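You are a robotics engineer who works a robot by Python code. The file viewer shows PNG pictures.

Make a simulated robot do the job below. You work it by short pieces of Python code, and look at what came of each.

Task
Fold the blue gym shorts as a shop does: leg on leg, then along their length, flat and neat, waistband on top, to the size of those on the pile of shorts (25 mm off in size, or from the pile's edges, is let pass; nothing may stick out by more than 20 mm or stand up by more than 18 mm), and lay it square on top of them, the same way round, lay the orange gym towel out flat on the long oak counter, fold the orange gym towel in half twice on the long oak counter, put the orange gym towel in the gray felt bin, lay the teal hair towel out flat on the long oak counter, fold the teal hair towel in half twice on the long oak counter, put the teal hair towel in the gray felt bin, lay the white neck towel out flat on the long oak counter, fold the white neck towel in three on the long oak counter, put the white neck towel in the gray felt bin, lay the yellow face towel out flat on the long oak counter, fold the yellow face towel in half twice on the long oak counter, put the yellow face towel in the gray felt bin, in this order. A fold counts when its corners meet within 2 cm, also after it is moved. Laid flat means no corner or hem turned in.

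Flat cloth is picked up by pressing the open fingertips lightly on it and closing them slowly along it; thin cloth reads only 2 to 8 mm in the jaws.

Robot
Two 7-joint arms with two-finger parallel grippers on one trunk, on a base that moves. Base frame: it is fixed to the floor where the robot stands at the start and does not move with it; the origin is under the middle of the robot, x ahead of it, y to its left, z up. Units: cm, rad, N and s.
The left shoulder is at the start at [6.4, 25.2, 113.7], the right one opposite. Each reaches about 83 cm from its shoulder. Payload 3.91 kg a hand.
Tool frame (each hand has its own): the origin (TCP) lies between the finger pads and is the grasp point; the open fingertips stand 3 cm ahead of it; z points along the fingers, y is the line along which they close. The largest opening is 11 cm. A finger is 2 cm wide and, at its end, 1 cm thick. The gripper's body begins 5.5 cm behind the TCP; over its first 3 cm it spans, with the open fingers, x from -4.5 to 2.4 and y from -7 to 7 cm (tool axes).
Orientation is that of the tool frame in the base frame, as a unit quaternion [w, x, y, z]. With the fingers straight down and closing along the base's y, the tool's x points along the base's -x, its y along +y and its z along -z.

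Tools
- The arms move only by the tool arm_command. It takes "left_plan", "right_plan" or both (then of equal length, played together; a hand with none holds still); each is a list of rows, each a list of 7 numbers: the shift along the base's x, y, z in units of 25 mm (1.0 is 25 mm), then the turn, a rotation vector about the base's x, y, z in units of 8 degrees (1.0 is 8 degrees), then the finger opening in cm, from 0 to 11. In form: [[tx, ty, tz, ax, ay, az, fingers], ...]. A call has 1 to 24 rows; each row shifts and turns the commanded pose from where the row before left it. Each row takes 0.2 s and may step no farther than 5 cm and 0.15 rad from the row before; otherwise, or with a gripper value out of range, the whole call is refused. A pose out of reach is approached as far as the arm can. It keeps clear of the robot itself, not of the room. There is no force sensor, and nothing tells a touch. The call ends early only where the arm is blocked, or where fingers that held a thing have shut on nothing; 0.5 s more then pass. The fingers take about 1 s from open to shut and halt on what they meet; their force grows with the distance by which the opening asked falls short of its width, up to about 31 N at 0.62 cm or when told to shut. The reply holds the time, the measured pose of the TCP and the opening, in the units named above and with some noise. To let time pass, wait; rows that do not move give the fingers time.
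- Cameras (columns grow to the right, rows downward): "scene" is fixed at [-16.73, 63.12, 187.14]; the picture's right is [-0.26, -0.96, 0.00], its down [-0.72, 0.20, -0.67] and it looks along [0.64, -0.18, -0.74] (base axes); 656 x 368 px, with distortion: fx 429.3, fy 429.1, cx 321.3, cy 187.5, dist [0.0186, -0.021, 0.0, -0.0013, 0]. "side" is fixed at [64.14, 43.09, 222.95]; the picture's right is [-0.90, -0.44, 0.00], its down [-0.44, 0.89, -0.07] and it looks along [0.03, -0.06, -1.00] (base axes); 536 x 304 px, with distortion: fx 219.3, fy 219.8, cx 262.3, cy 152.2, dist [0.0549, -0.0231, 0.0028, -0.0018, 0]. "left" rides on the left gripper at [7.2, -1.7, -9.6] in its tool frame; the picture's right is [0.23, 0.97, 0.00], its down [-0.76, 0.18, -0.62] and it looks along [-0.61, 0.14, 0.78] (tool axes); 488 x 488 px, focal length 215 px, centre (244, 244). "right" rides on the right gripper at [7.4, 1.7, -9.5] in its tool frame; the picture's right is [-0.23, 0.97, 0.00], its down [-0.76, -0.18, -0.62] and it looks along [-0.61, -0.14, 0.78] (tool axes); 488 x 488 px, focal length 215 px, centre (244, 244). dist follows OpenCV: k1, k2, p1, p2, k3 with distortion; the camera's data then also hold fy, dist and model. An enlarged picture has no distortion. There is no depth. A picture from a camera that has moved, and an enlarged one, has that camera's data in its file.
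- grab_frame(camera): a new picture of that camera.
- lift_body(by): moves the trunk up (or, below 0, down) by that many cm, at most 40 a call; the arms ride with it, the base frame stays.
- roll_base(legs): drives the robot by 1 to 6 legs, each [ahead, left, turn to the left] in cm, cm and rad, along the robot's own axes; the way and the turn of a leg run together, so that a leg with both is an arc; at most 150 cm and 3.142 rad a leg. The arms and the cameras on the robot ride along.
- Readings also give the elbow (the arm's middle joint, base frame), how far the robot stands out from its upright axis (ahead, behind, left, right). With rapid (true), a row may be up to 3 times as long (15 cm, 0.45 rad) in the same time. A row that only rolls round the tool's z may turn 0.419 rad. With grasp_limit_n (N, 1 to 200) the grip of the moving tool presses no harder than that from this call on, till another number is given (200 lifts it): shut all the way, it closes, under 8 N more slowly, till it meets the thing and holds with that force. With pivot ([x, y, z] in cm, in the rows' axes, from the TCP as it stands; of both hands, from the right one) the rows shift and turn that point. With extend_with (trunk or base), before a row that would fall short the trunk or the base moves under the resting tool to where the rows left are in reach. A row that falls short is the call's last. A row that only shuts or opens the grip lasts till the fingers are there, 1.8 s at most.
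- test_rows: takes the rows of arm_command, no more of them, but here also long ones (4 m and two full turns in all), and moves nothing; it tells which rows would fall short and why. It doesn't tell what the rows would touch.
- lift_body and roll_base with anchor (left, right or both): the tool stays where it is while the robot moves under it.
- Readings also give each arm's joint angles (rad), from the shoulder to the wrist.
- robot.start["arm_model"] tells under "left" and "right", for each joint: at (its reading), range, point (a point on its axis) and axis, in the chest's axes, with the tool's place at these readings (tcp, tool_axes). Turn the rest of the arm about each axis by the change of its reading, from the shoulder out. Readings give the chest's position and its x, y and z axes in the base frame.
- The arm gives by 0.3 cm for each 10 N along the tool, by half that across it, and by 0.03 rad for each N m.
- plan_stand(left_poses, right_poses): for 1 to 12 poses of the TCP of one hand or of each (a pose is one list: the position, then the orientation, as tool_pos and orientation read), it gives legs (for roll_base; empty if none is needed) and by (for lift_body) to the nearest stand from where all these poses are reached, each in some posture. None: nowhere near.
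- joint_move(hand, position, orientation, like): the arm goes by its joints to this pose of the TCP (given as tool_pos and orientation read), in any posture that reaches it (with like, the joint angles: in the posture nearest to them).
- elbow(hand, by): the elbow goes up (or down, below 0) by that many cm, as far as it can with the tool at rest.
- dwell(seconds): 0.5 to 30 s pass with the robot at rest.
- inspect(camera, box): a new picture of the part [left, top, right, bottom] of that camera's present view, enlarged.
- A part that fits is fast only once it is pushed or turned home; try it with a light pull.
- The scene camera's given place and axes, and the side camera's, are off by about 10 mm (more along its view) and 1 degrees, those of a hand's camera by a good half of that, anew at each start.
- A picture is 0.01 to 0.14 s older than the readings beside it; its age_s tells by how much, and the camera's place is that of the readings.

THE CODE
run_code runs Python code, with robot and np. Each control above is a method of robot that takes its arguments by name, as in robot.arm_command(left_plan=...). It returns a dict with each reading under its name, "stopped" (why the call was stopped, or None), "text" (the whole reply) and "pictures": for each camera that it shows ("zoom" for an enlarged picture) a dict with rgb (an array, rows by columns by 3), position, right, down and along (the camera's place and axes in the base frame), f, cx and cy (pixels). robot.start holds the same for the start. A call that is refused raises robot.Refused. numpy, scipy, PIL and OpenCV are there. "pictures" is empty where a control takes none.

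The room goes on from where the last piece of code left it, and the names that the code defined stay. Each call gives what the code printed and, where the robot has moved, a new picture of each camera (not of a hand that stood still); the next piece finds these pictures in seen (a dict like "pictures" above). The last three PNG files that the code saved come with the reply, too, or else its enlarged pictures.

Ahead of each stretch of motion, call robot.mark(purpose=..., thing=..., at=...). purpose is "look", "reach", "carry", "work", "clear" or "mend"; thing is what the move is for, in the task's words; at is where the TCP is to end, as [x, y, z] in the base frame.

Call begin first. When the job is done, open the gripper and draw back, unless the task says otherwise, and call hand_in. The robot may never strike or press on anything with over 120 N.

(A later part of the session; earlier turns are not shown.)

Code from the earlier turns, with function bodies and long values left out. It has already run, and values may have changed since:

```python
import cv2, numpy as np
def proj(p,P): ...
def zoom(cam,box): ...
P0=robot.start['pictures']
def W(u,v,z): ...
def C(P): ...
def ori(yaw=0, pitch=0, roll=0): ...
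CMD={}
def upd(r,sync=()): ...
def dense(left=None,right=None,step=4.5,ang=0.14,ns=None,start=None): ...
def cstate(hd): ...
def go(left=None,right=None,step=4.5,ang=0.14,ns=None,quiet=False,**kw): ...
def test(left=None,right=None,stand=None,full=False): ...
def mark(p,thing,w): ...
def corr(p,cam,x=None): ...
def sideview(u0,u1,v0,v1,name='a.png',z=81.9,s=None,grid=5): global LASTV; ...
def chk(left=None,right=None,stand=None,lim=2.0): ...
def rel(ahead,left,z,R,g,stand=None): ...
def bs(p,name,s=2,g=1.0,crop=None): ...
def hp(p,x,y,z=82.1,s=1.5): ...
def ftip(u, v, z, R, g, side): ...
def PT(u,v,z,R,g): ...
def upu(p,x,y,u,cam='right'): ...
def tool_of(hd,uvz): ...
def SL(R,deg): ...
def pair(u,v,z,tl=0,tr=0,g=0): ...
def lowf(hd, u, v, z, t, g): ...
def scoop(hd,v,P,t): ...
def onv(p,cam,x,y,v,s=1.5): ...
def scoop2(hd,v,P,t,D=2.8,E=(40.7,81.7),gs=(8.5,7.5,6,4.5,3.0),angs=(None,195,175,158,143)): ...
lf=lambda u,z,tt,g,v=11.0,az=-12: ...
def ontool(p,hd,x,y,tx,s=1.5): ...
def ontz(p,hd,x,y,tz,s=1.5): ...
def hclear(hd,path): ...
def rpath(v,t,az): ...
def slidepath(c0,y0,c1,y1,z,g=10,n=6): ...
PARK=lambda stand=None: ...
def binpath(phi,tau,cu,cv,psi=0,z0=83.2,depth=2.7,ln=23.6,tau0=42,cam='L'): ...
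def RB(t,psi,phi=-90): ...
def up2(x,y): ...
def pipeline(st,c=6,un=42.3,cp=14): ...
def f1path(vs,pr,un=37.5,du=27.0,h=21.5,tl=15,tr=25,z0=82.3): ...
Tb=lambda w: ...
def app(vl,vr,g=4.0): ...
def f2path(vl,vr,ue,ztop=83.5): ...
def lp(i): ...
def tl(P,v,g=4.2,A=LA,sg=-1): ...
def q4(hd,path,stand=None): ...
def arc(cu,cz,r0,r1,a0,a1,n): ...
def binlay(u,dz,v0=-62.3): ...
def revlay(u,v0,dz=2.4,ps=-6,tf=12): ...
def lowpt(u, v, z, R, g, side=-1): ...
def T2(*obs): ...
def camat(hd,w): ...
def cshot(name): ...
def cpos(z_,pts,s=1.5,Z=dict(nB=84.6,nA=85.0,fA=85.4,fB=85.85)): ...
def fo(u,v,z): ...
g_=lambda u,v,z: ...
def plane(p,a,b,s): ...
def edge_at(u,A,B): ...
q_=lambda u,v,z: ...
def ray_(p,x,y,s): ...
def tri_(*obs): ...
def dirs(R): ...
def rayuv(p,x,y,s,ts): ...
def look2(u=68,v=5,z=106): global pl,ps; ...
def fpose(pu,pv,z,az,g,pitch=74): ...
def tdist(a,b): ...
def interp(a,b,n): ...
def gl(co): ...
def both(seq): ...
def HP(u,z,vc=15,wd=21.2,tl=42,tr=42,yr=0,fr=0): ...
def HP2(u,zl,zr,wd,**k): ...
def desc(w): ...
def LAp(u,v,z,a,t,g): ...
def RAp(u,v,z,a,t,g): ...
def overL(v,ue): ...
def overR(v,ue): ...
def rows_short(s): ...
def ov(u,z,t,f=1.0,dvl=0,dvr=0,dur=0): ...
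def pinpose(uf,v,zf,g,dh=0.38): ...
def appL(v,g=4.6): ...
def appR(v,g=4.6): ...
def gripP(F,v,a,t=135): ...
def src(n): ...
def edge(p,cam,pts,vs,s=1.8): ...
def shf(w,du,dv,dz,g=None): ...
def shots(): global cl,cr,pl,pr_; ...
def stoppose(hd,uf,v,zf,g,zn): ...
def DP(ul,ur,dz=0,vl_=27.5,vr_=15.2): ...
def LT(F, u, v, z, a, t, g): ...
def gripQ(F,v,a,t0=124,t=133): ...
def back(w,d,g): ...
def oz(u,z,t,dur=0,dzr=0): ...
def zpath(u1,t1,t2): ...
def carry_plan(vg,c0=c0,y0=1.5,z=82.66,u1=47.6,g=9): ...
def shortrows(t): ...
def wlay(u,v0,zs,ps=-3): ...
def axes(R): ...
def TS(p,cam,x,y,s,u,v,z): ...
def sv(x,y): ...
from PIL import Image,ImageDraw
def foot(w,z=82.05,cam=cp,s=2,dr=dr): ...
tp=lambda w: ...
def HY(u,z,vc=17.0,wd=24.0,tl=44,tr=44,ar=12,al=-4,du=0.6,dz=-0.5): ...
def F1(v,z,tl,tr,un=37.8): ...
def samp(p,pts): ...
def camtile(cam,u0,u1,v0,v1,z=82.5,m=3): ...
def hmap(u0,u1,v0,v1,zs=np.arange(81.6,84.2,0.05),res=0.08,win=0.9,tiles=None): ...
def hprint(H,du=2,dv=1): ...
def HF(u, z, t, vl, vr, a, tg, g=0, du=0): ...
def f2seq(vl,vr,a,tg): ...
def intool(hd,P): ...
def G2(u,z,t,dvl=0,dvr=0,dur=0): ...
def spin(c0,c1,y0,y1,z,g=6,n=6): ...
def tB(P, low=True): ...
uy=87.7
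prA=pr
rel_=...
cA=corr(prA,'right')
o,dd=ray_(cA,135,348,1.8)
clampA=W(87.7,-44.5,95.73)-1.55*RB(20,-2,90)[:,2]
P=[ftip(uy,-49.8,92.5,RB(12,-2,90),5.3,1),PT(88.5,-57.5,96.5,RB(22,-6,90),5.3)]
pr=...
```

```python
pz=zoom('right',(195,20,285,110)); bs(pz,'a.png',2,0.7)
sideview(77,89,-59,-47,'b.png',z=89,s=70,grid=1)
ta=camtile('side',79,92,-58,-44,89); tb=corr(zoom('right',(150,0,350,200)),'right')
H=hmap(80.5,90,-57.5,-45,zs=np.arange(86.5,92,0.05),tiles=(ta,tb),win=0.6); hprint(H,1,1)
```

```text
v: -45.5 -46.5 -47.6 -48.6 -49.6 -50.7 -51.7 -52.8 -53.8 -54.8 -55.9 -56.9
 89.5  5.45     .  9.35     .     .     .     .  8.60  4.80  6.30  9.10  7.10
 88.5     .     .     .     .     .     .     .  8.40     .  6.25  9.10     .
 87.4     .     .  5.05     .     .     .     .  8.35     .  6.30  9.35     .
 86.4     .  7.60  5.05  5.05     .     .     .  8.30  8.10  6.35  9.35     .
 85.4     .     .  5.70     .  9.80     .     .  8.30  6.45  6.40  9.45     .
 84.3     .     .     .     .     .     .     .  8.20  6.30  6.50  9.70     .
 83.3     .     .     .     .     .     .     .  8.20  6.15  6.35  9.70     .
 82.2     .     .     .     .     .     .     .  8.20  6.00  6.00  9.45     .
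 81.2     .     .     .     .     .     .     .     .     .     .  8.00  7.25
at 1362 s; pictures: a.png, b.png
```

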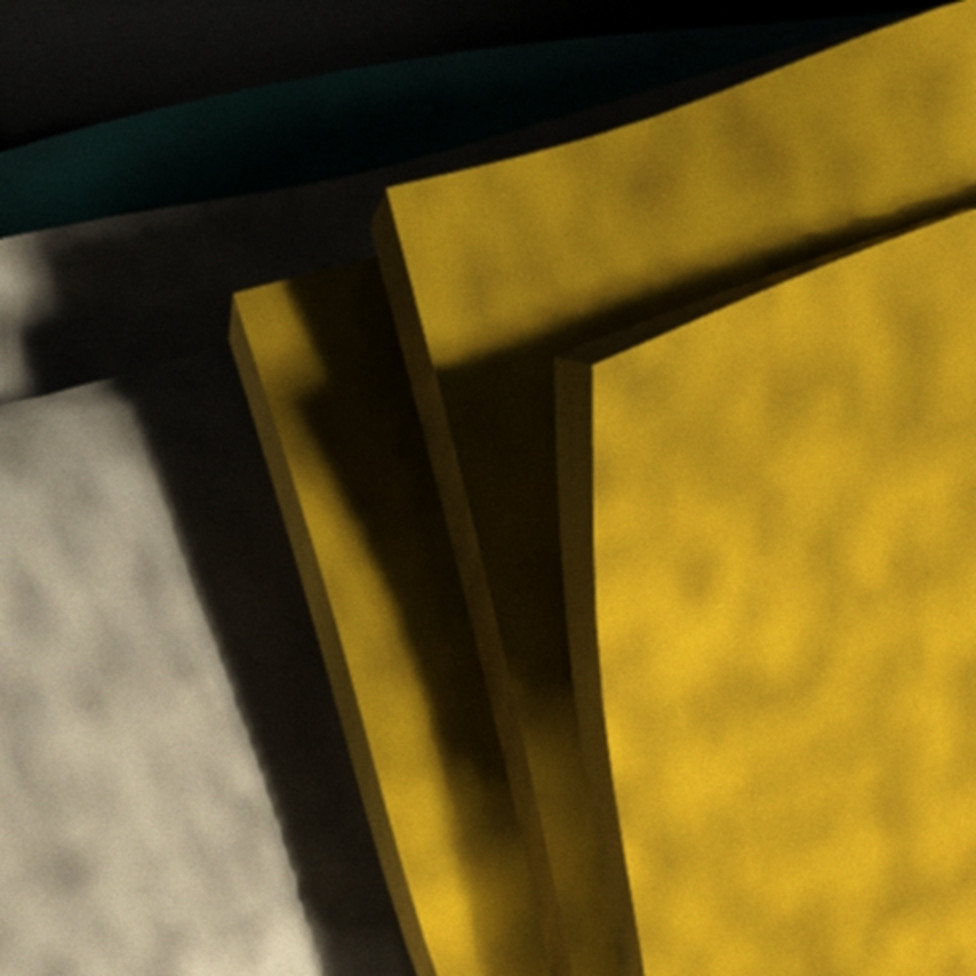

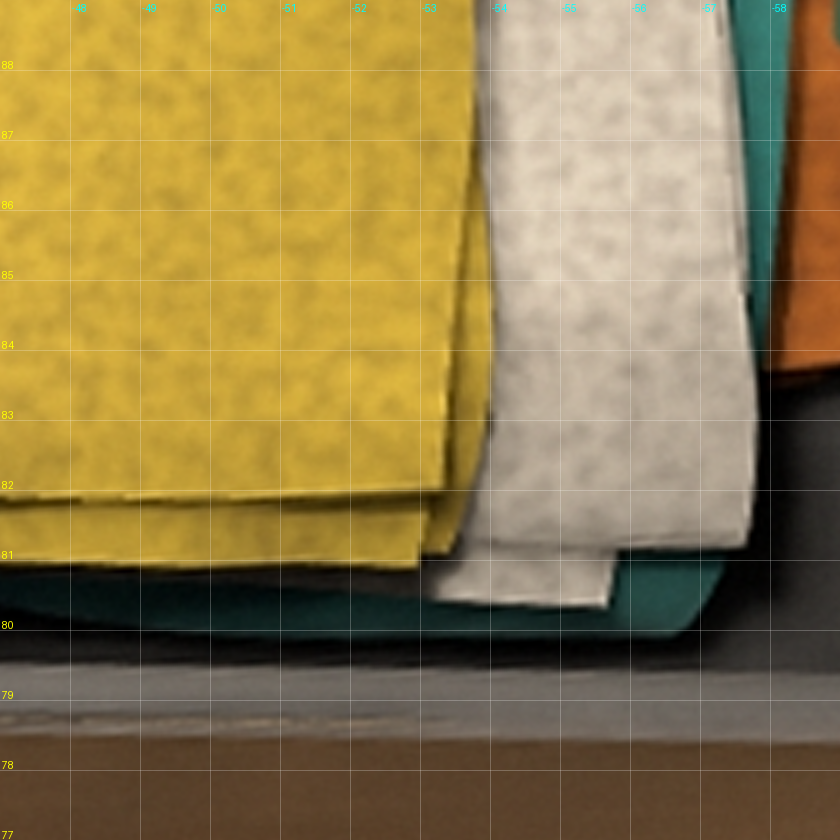

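```python
sideview(77,89,-59,-47,'b.png',z=89,s=70,grid=1)
cs_={}
for n,(x,y),(X,Y) in [('y1',(594,365),(441,488)),('y2',(388,187),(416,567)),('y3',(233,293),(449,553))]:
    cs_[n]=TS(pz,'right',x,y,2,*sv(X,Y)); print(n,cs_[n])
ks=list(cs_)
for i in range(3):
    for j in range(i): print(ks[i],ks[j],np.linalg.norm((cs_[ks[i]][0]-cs_[ks[j]][0])[:2]).round(2))
pw=zoom('right',(140,30,220,110)); bs(pw,'a.png',1.6,0.7)
pt_=zoom('right',(190,185,260,245)); bs(pt_,'c.png',1.6,0.7)
```

```text
y1 (array([ 81.78, -52.66,  90.25]), 0.19)
y2 (array([ 80.73, -53.12,  88.67]), 0.18)
y3 (array([ 80.96, -54.  ,  87.85]), 0.18)
y2 y1 1.15
y3 y1 1.57
y3 y2 0.91
at 1362 s; pictures: b.png, a.png, c.png
```

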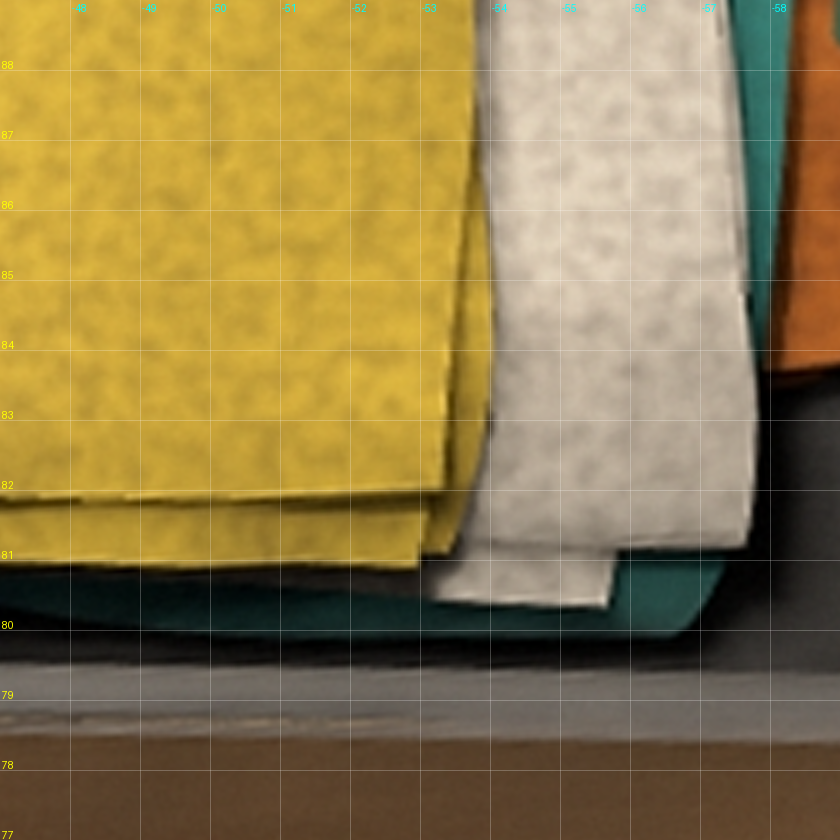

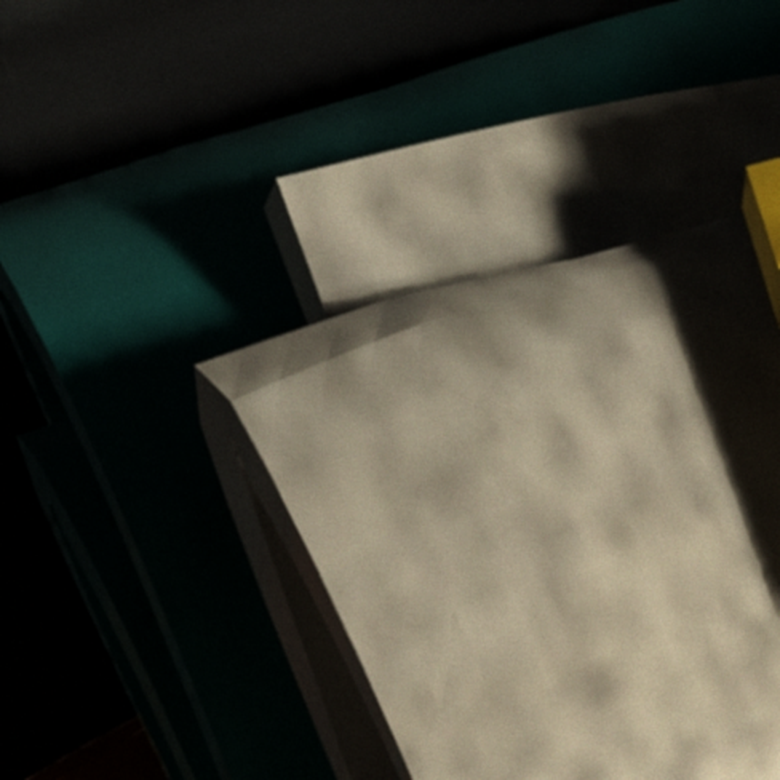

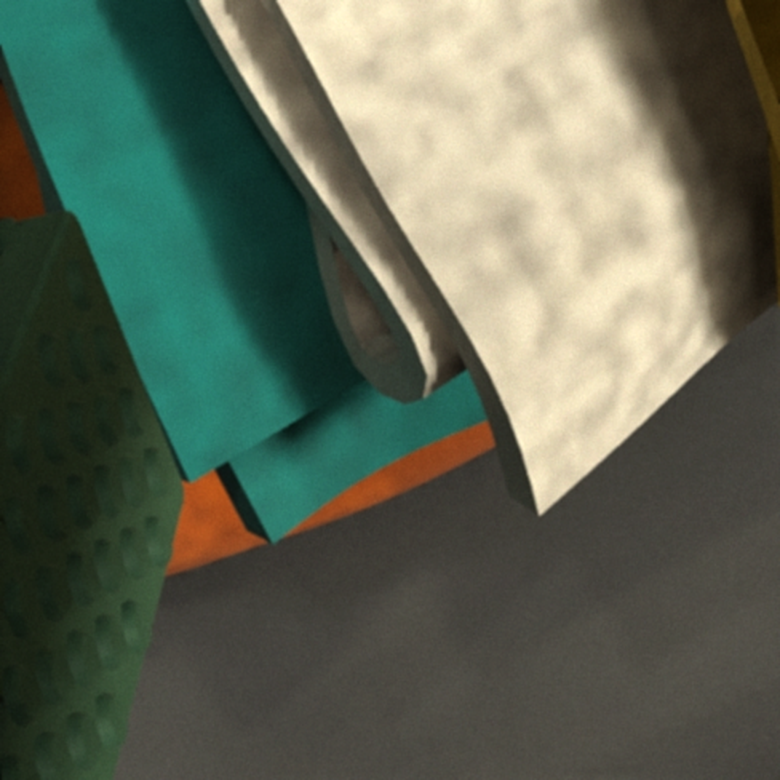

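```python
a=TS(pw,'right',278,178,1.6,*sv(607,607)); b=TS(pw,'right',197,366,1.6,*sv(745,545)); print('white front',a,b,np.linalg.norm((a[0]-b[0])[:2]).round(2))
sideview(89,101,-63,-51,'b.png',z=88,s=70,grid=1)
```

```text
white front (array([ 80.24, -57.03,  86.45]), 0.18) (array([ 81.06, -58.25,  87.9 ]), 0.19) 1.47
at 1362 s; pictures: b.png
```

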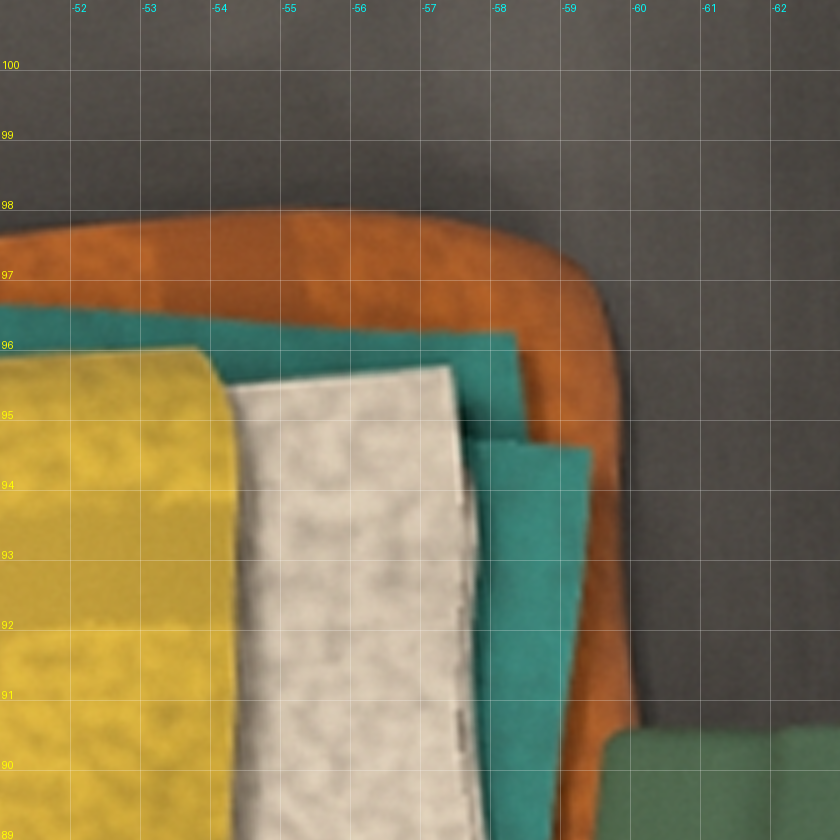

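```python
t1=TS(pt_,'right',189,481,1.6,*sv(592,450)); t2=TS(pt_,'right',274,543,1.6,*sv(515,333)); w1=TS(pt_,'right',540,516,1.6,*sv(450,367))
print('teal',t1,t2,np.linalg.norm((t1[0]-t2[0])[:2]).round(2)); print('white top back',w1)
cp=corr(pt_,'right')
for z in (86.6,87.0,87.4,87.8): print('white fold',z,hp(cp,420,400,z,1.6))
```

```text
teal (array([ 94.58, -59.82,  87.09]), 0.17) (array([ 96.41, -59.22,  86.14]), 0.16) 1.93
white top back (array([ 95.51, -56.84,  88.85]), 0.17)
white fold 86.6 [ 95.02300321 -57.14551581]
white fold 87.0 [ 94.74848396 -57.20724814]
white fold 87.4 [ 94.4739647  -57.26898047]
white fold 87.8 [ 94.19944544 -57.33071281]
at 1362 s; pictures: none, as the robot has not moved
```

```python
P1=[PT(88,-54,102,RB(12,-6,90),5.3),PT(87,-34,103,RB(2,-6,90),5.3)]
P2=[PT(82,-24,103.5,ori(8,12),5.3),rel(54,-17,102,ori(25,25),5.3)]
Lp=[PT(71,26,96,CMD['left'][1],2.5),rel(51,19,102,ori(-30,25),5.3)]
print(hclear('right',dense(None,P1+P2,step=2)['right']),C(P2[-1][0]),C(Lp[-1][0]))
if chk([CMD['left']]*2+Lp,P1+P2):
    mark('clear','yellow face towel',P2[-1])
    r=go(None,P1,step=3.5)
    pa=zoom('right',(100,0,400,300)); bs(pa,'a.png',1.8,0.8)
```

```text
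(6.3, 'finger', 0) [ 78.15016054  -9.51079685 105.07814888] [ 66.06245061  25.76204625 105.07814888]
t 1364.3 right uvz [ 86.75 -34.09 105.9 ] g 5.26 err [ 0.06  0.01 -0.08] elbow [ 60. -49. 112.]
at 1364 s; pictures: scene, right, side, a.png
```

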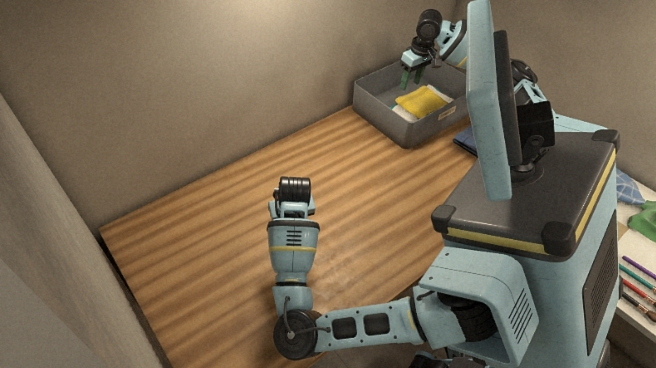

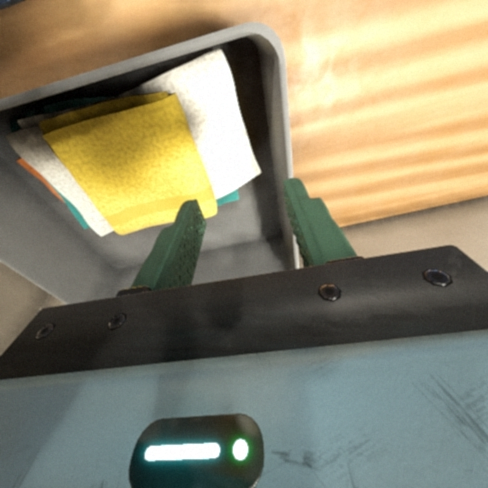

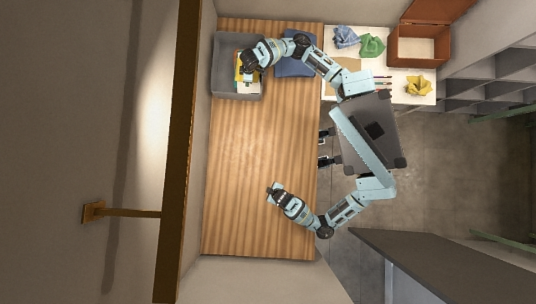

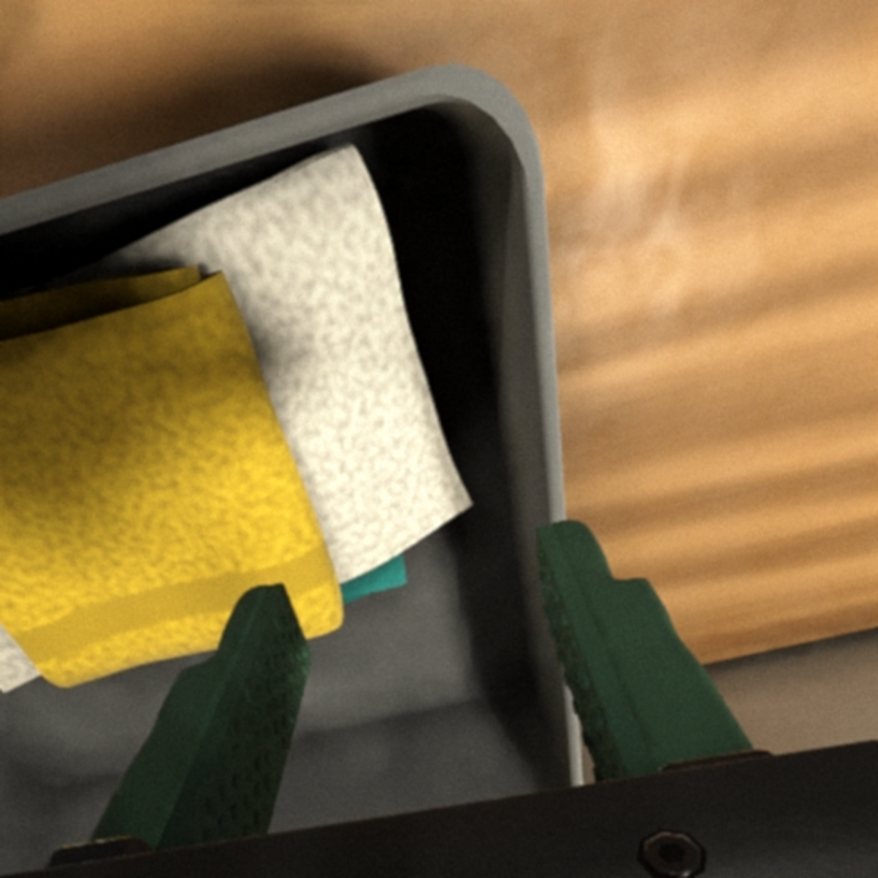

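```python
if chk(Lp,P2):
    r=go(Lp,P2,step=3.5)
    r=robot.dwell(seconds=2.0); upd(r)
sideview(38,113,-84,-22,'a.png',z=86,s=14)
c=proj(P0['scene'],W(78,-52,87))
ps=zoom('scene',(int(c[0]-85),int(c[1]-60),int(c[0]+85),int(c[1]+60))); bs(ps,'b.png',1.6,0.9)
```

```text
t 1366.7 left uvz [ 66.08  25.79 104.95] g 5.34 err [ 0.01  0.03 -0.13] elbow [ 40.  47. 106.]
t 1366.7 right uvz [ 78.18  -9.61 104.99] g 5.26 err [ 0.03 -0.09 -0.09] elbow [ 65. -42. 111.]
at 1369 s; pictures: scene, right, left, side, a.png, b.png
```

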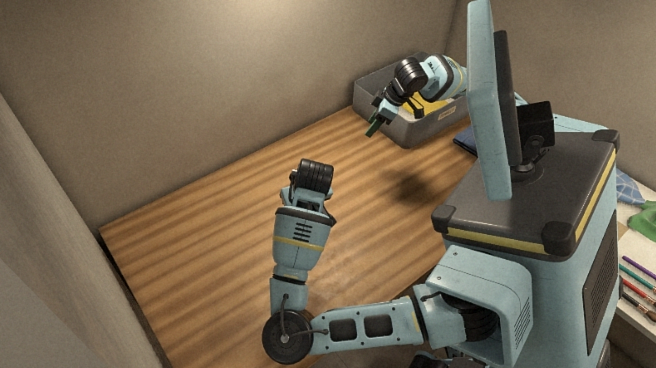

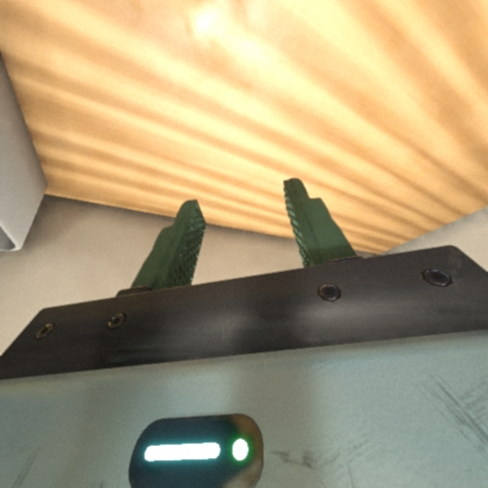

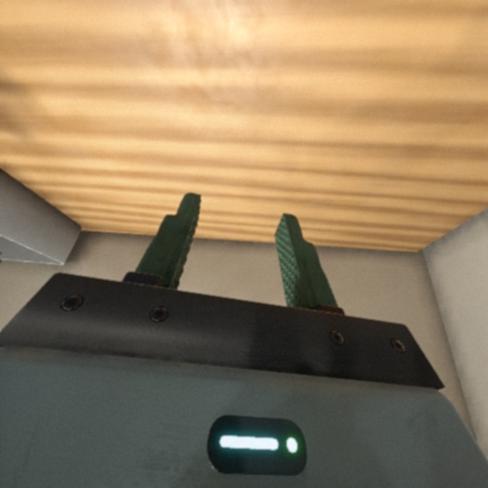

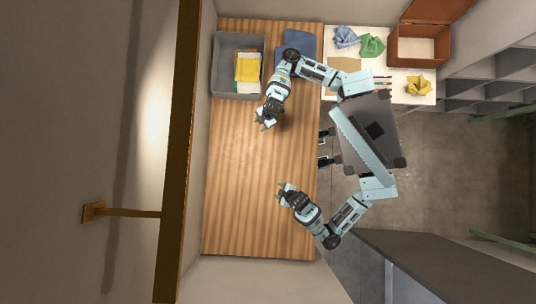

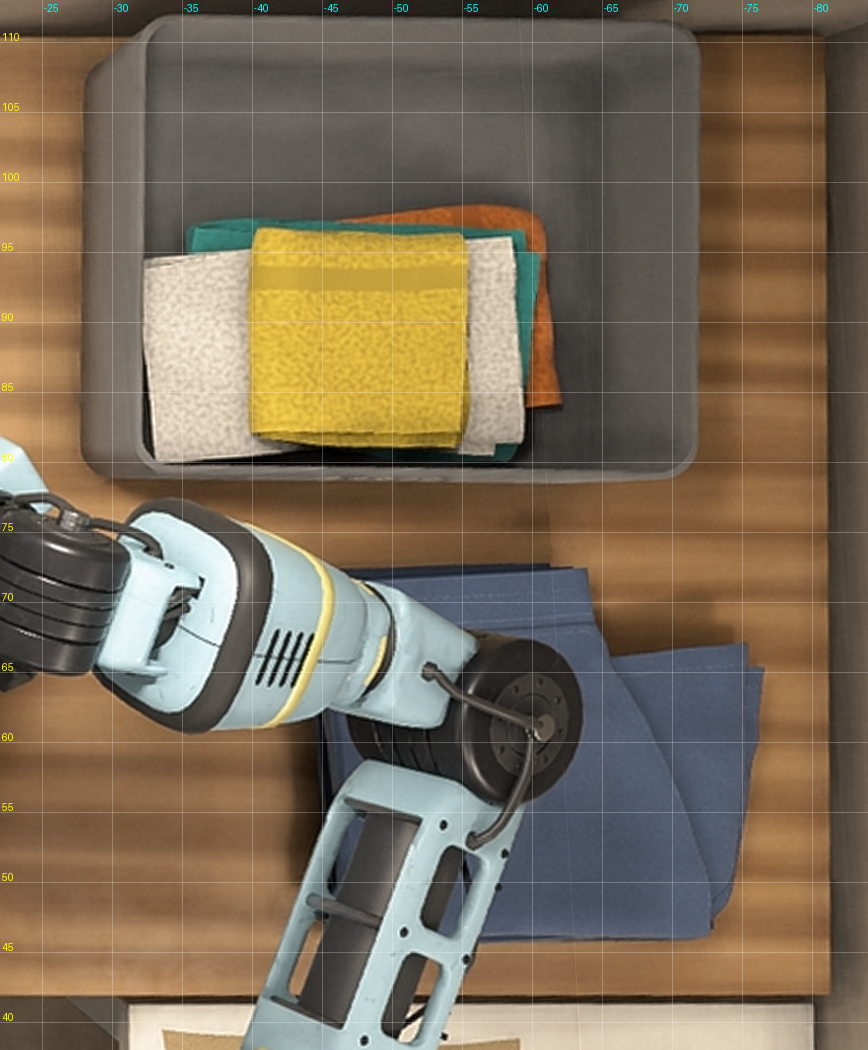

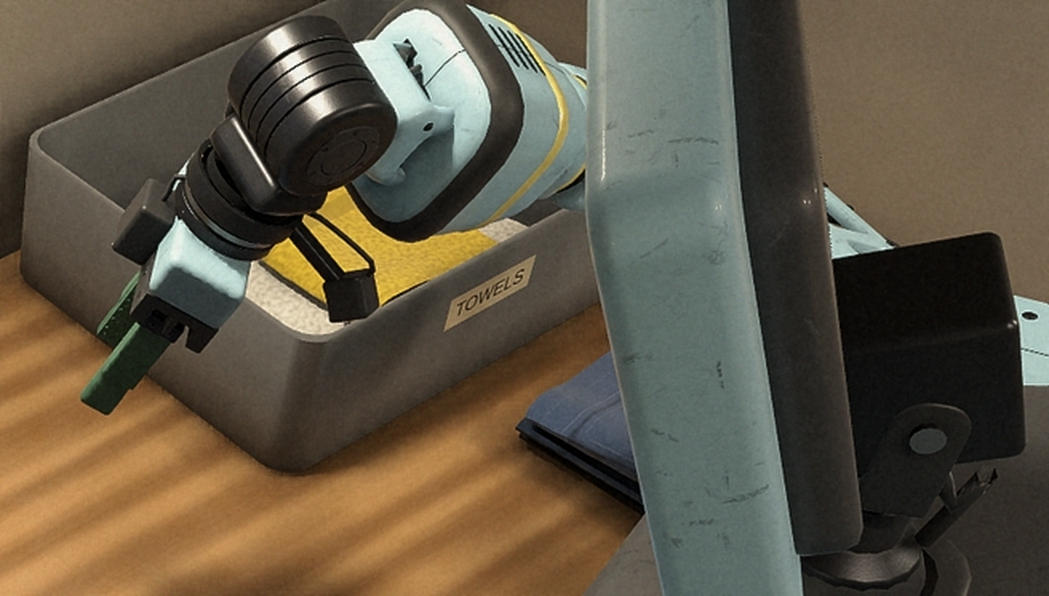

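```python
s0=robot.start['pictures']['side']['rgb']; s1=robot.grab_frame(camera='side')['pictures']['side']['rgb']
cr_=lambda im:Image.fromarray(np.asarray(im).astype(np.uint8)).crop((195,0,465,130)).resize((1080,520),Image.LANCZOS)
im=Image.new('RGB',(1080,1040)); im.paste(cr_(s0),(0,0)); im.paste(cr_(s1),(0,520)); im.save('a.png')
print(cstate('left')); print(cstate('right'))
```

```text
left uvz [ 66.11  25.81 104.92] g 5.34 err [ 0.04  0.05 -0.16] elbow [ 40.  47. 106.]
right uvz [ 78.16  -9.57 105.  ] g 5.26 err [ 0.01 -0.06 -0.08] elbow [ 65. -42. 111.]
at 1369 s; pictures: a.png
```

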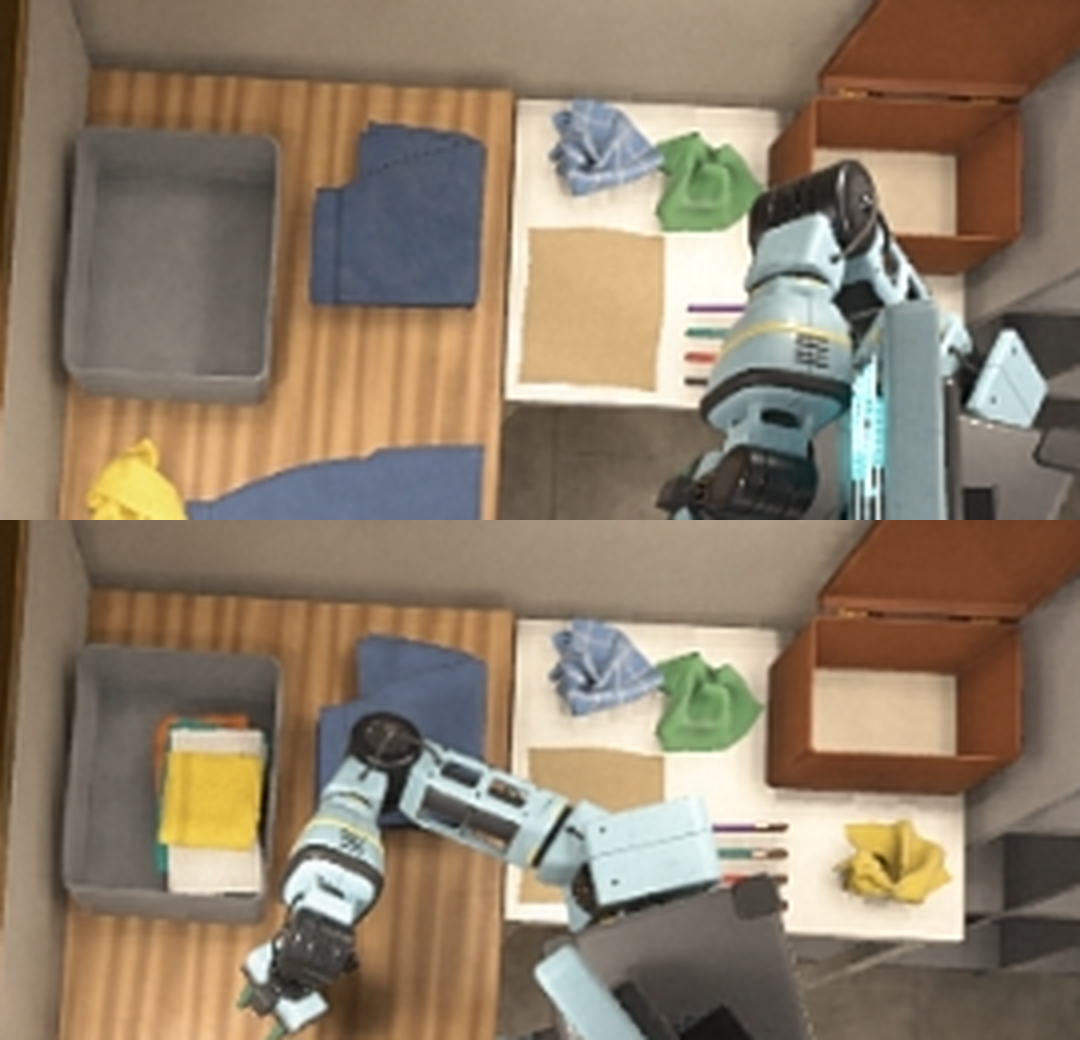

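Request:
hand_in()

```text
Handed in.
```

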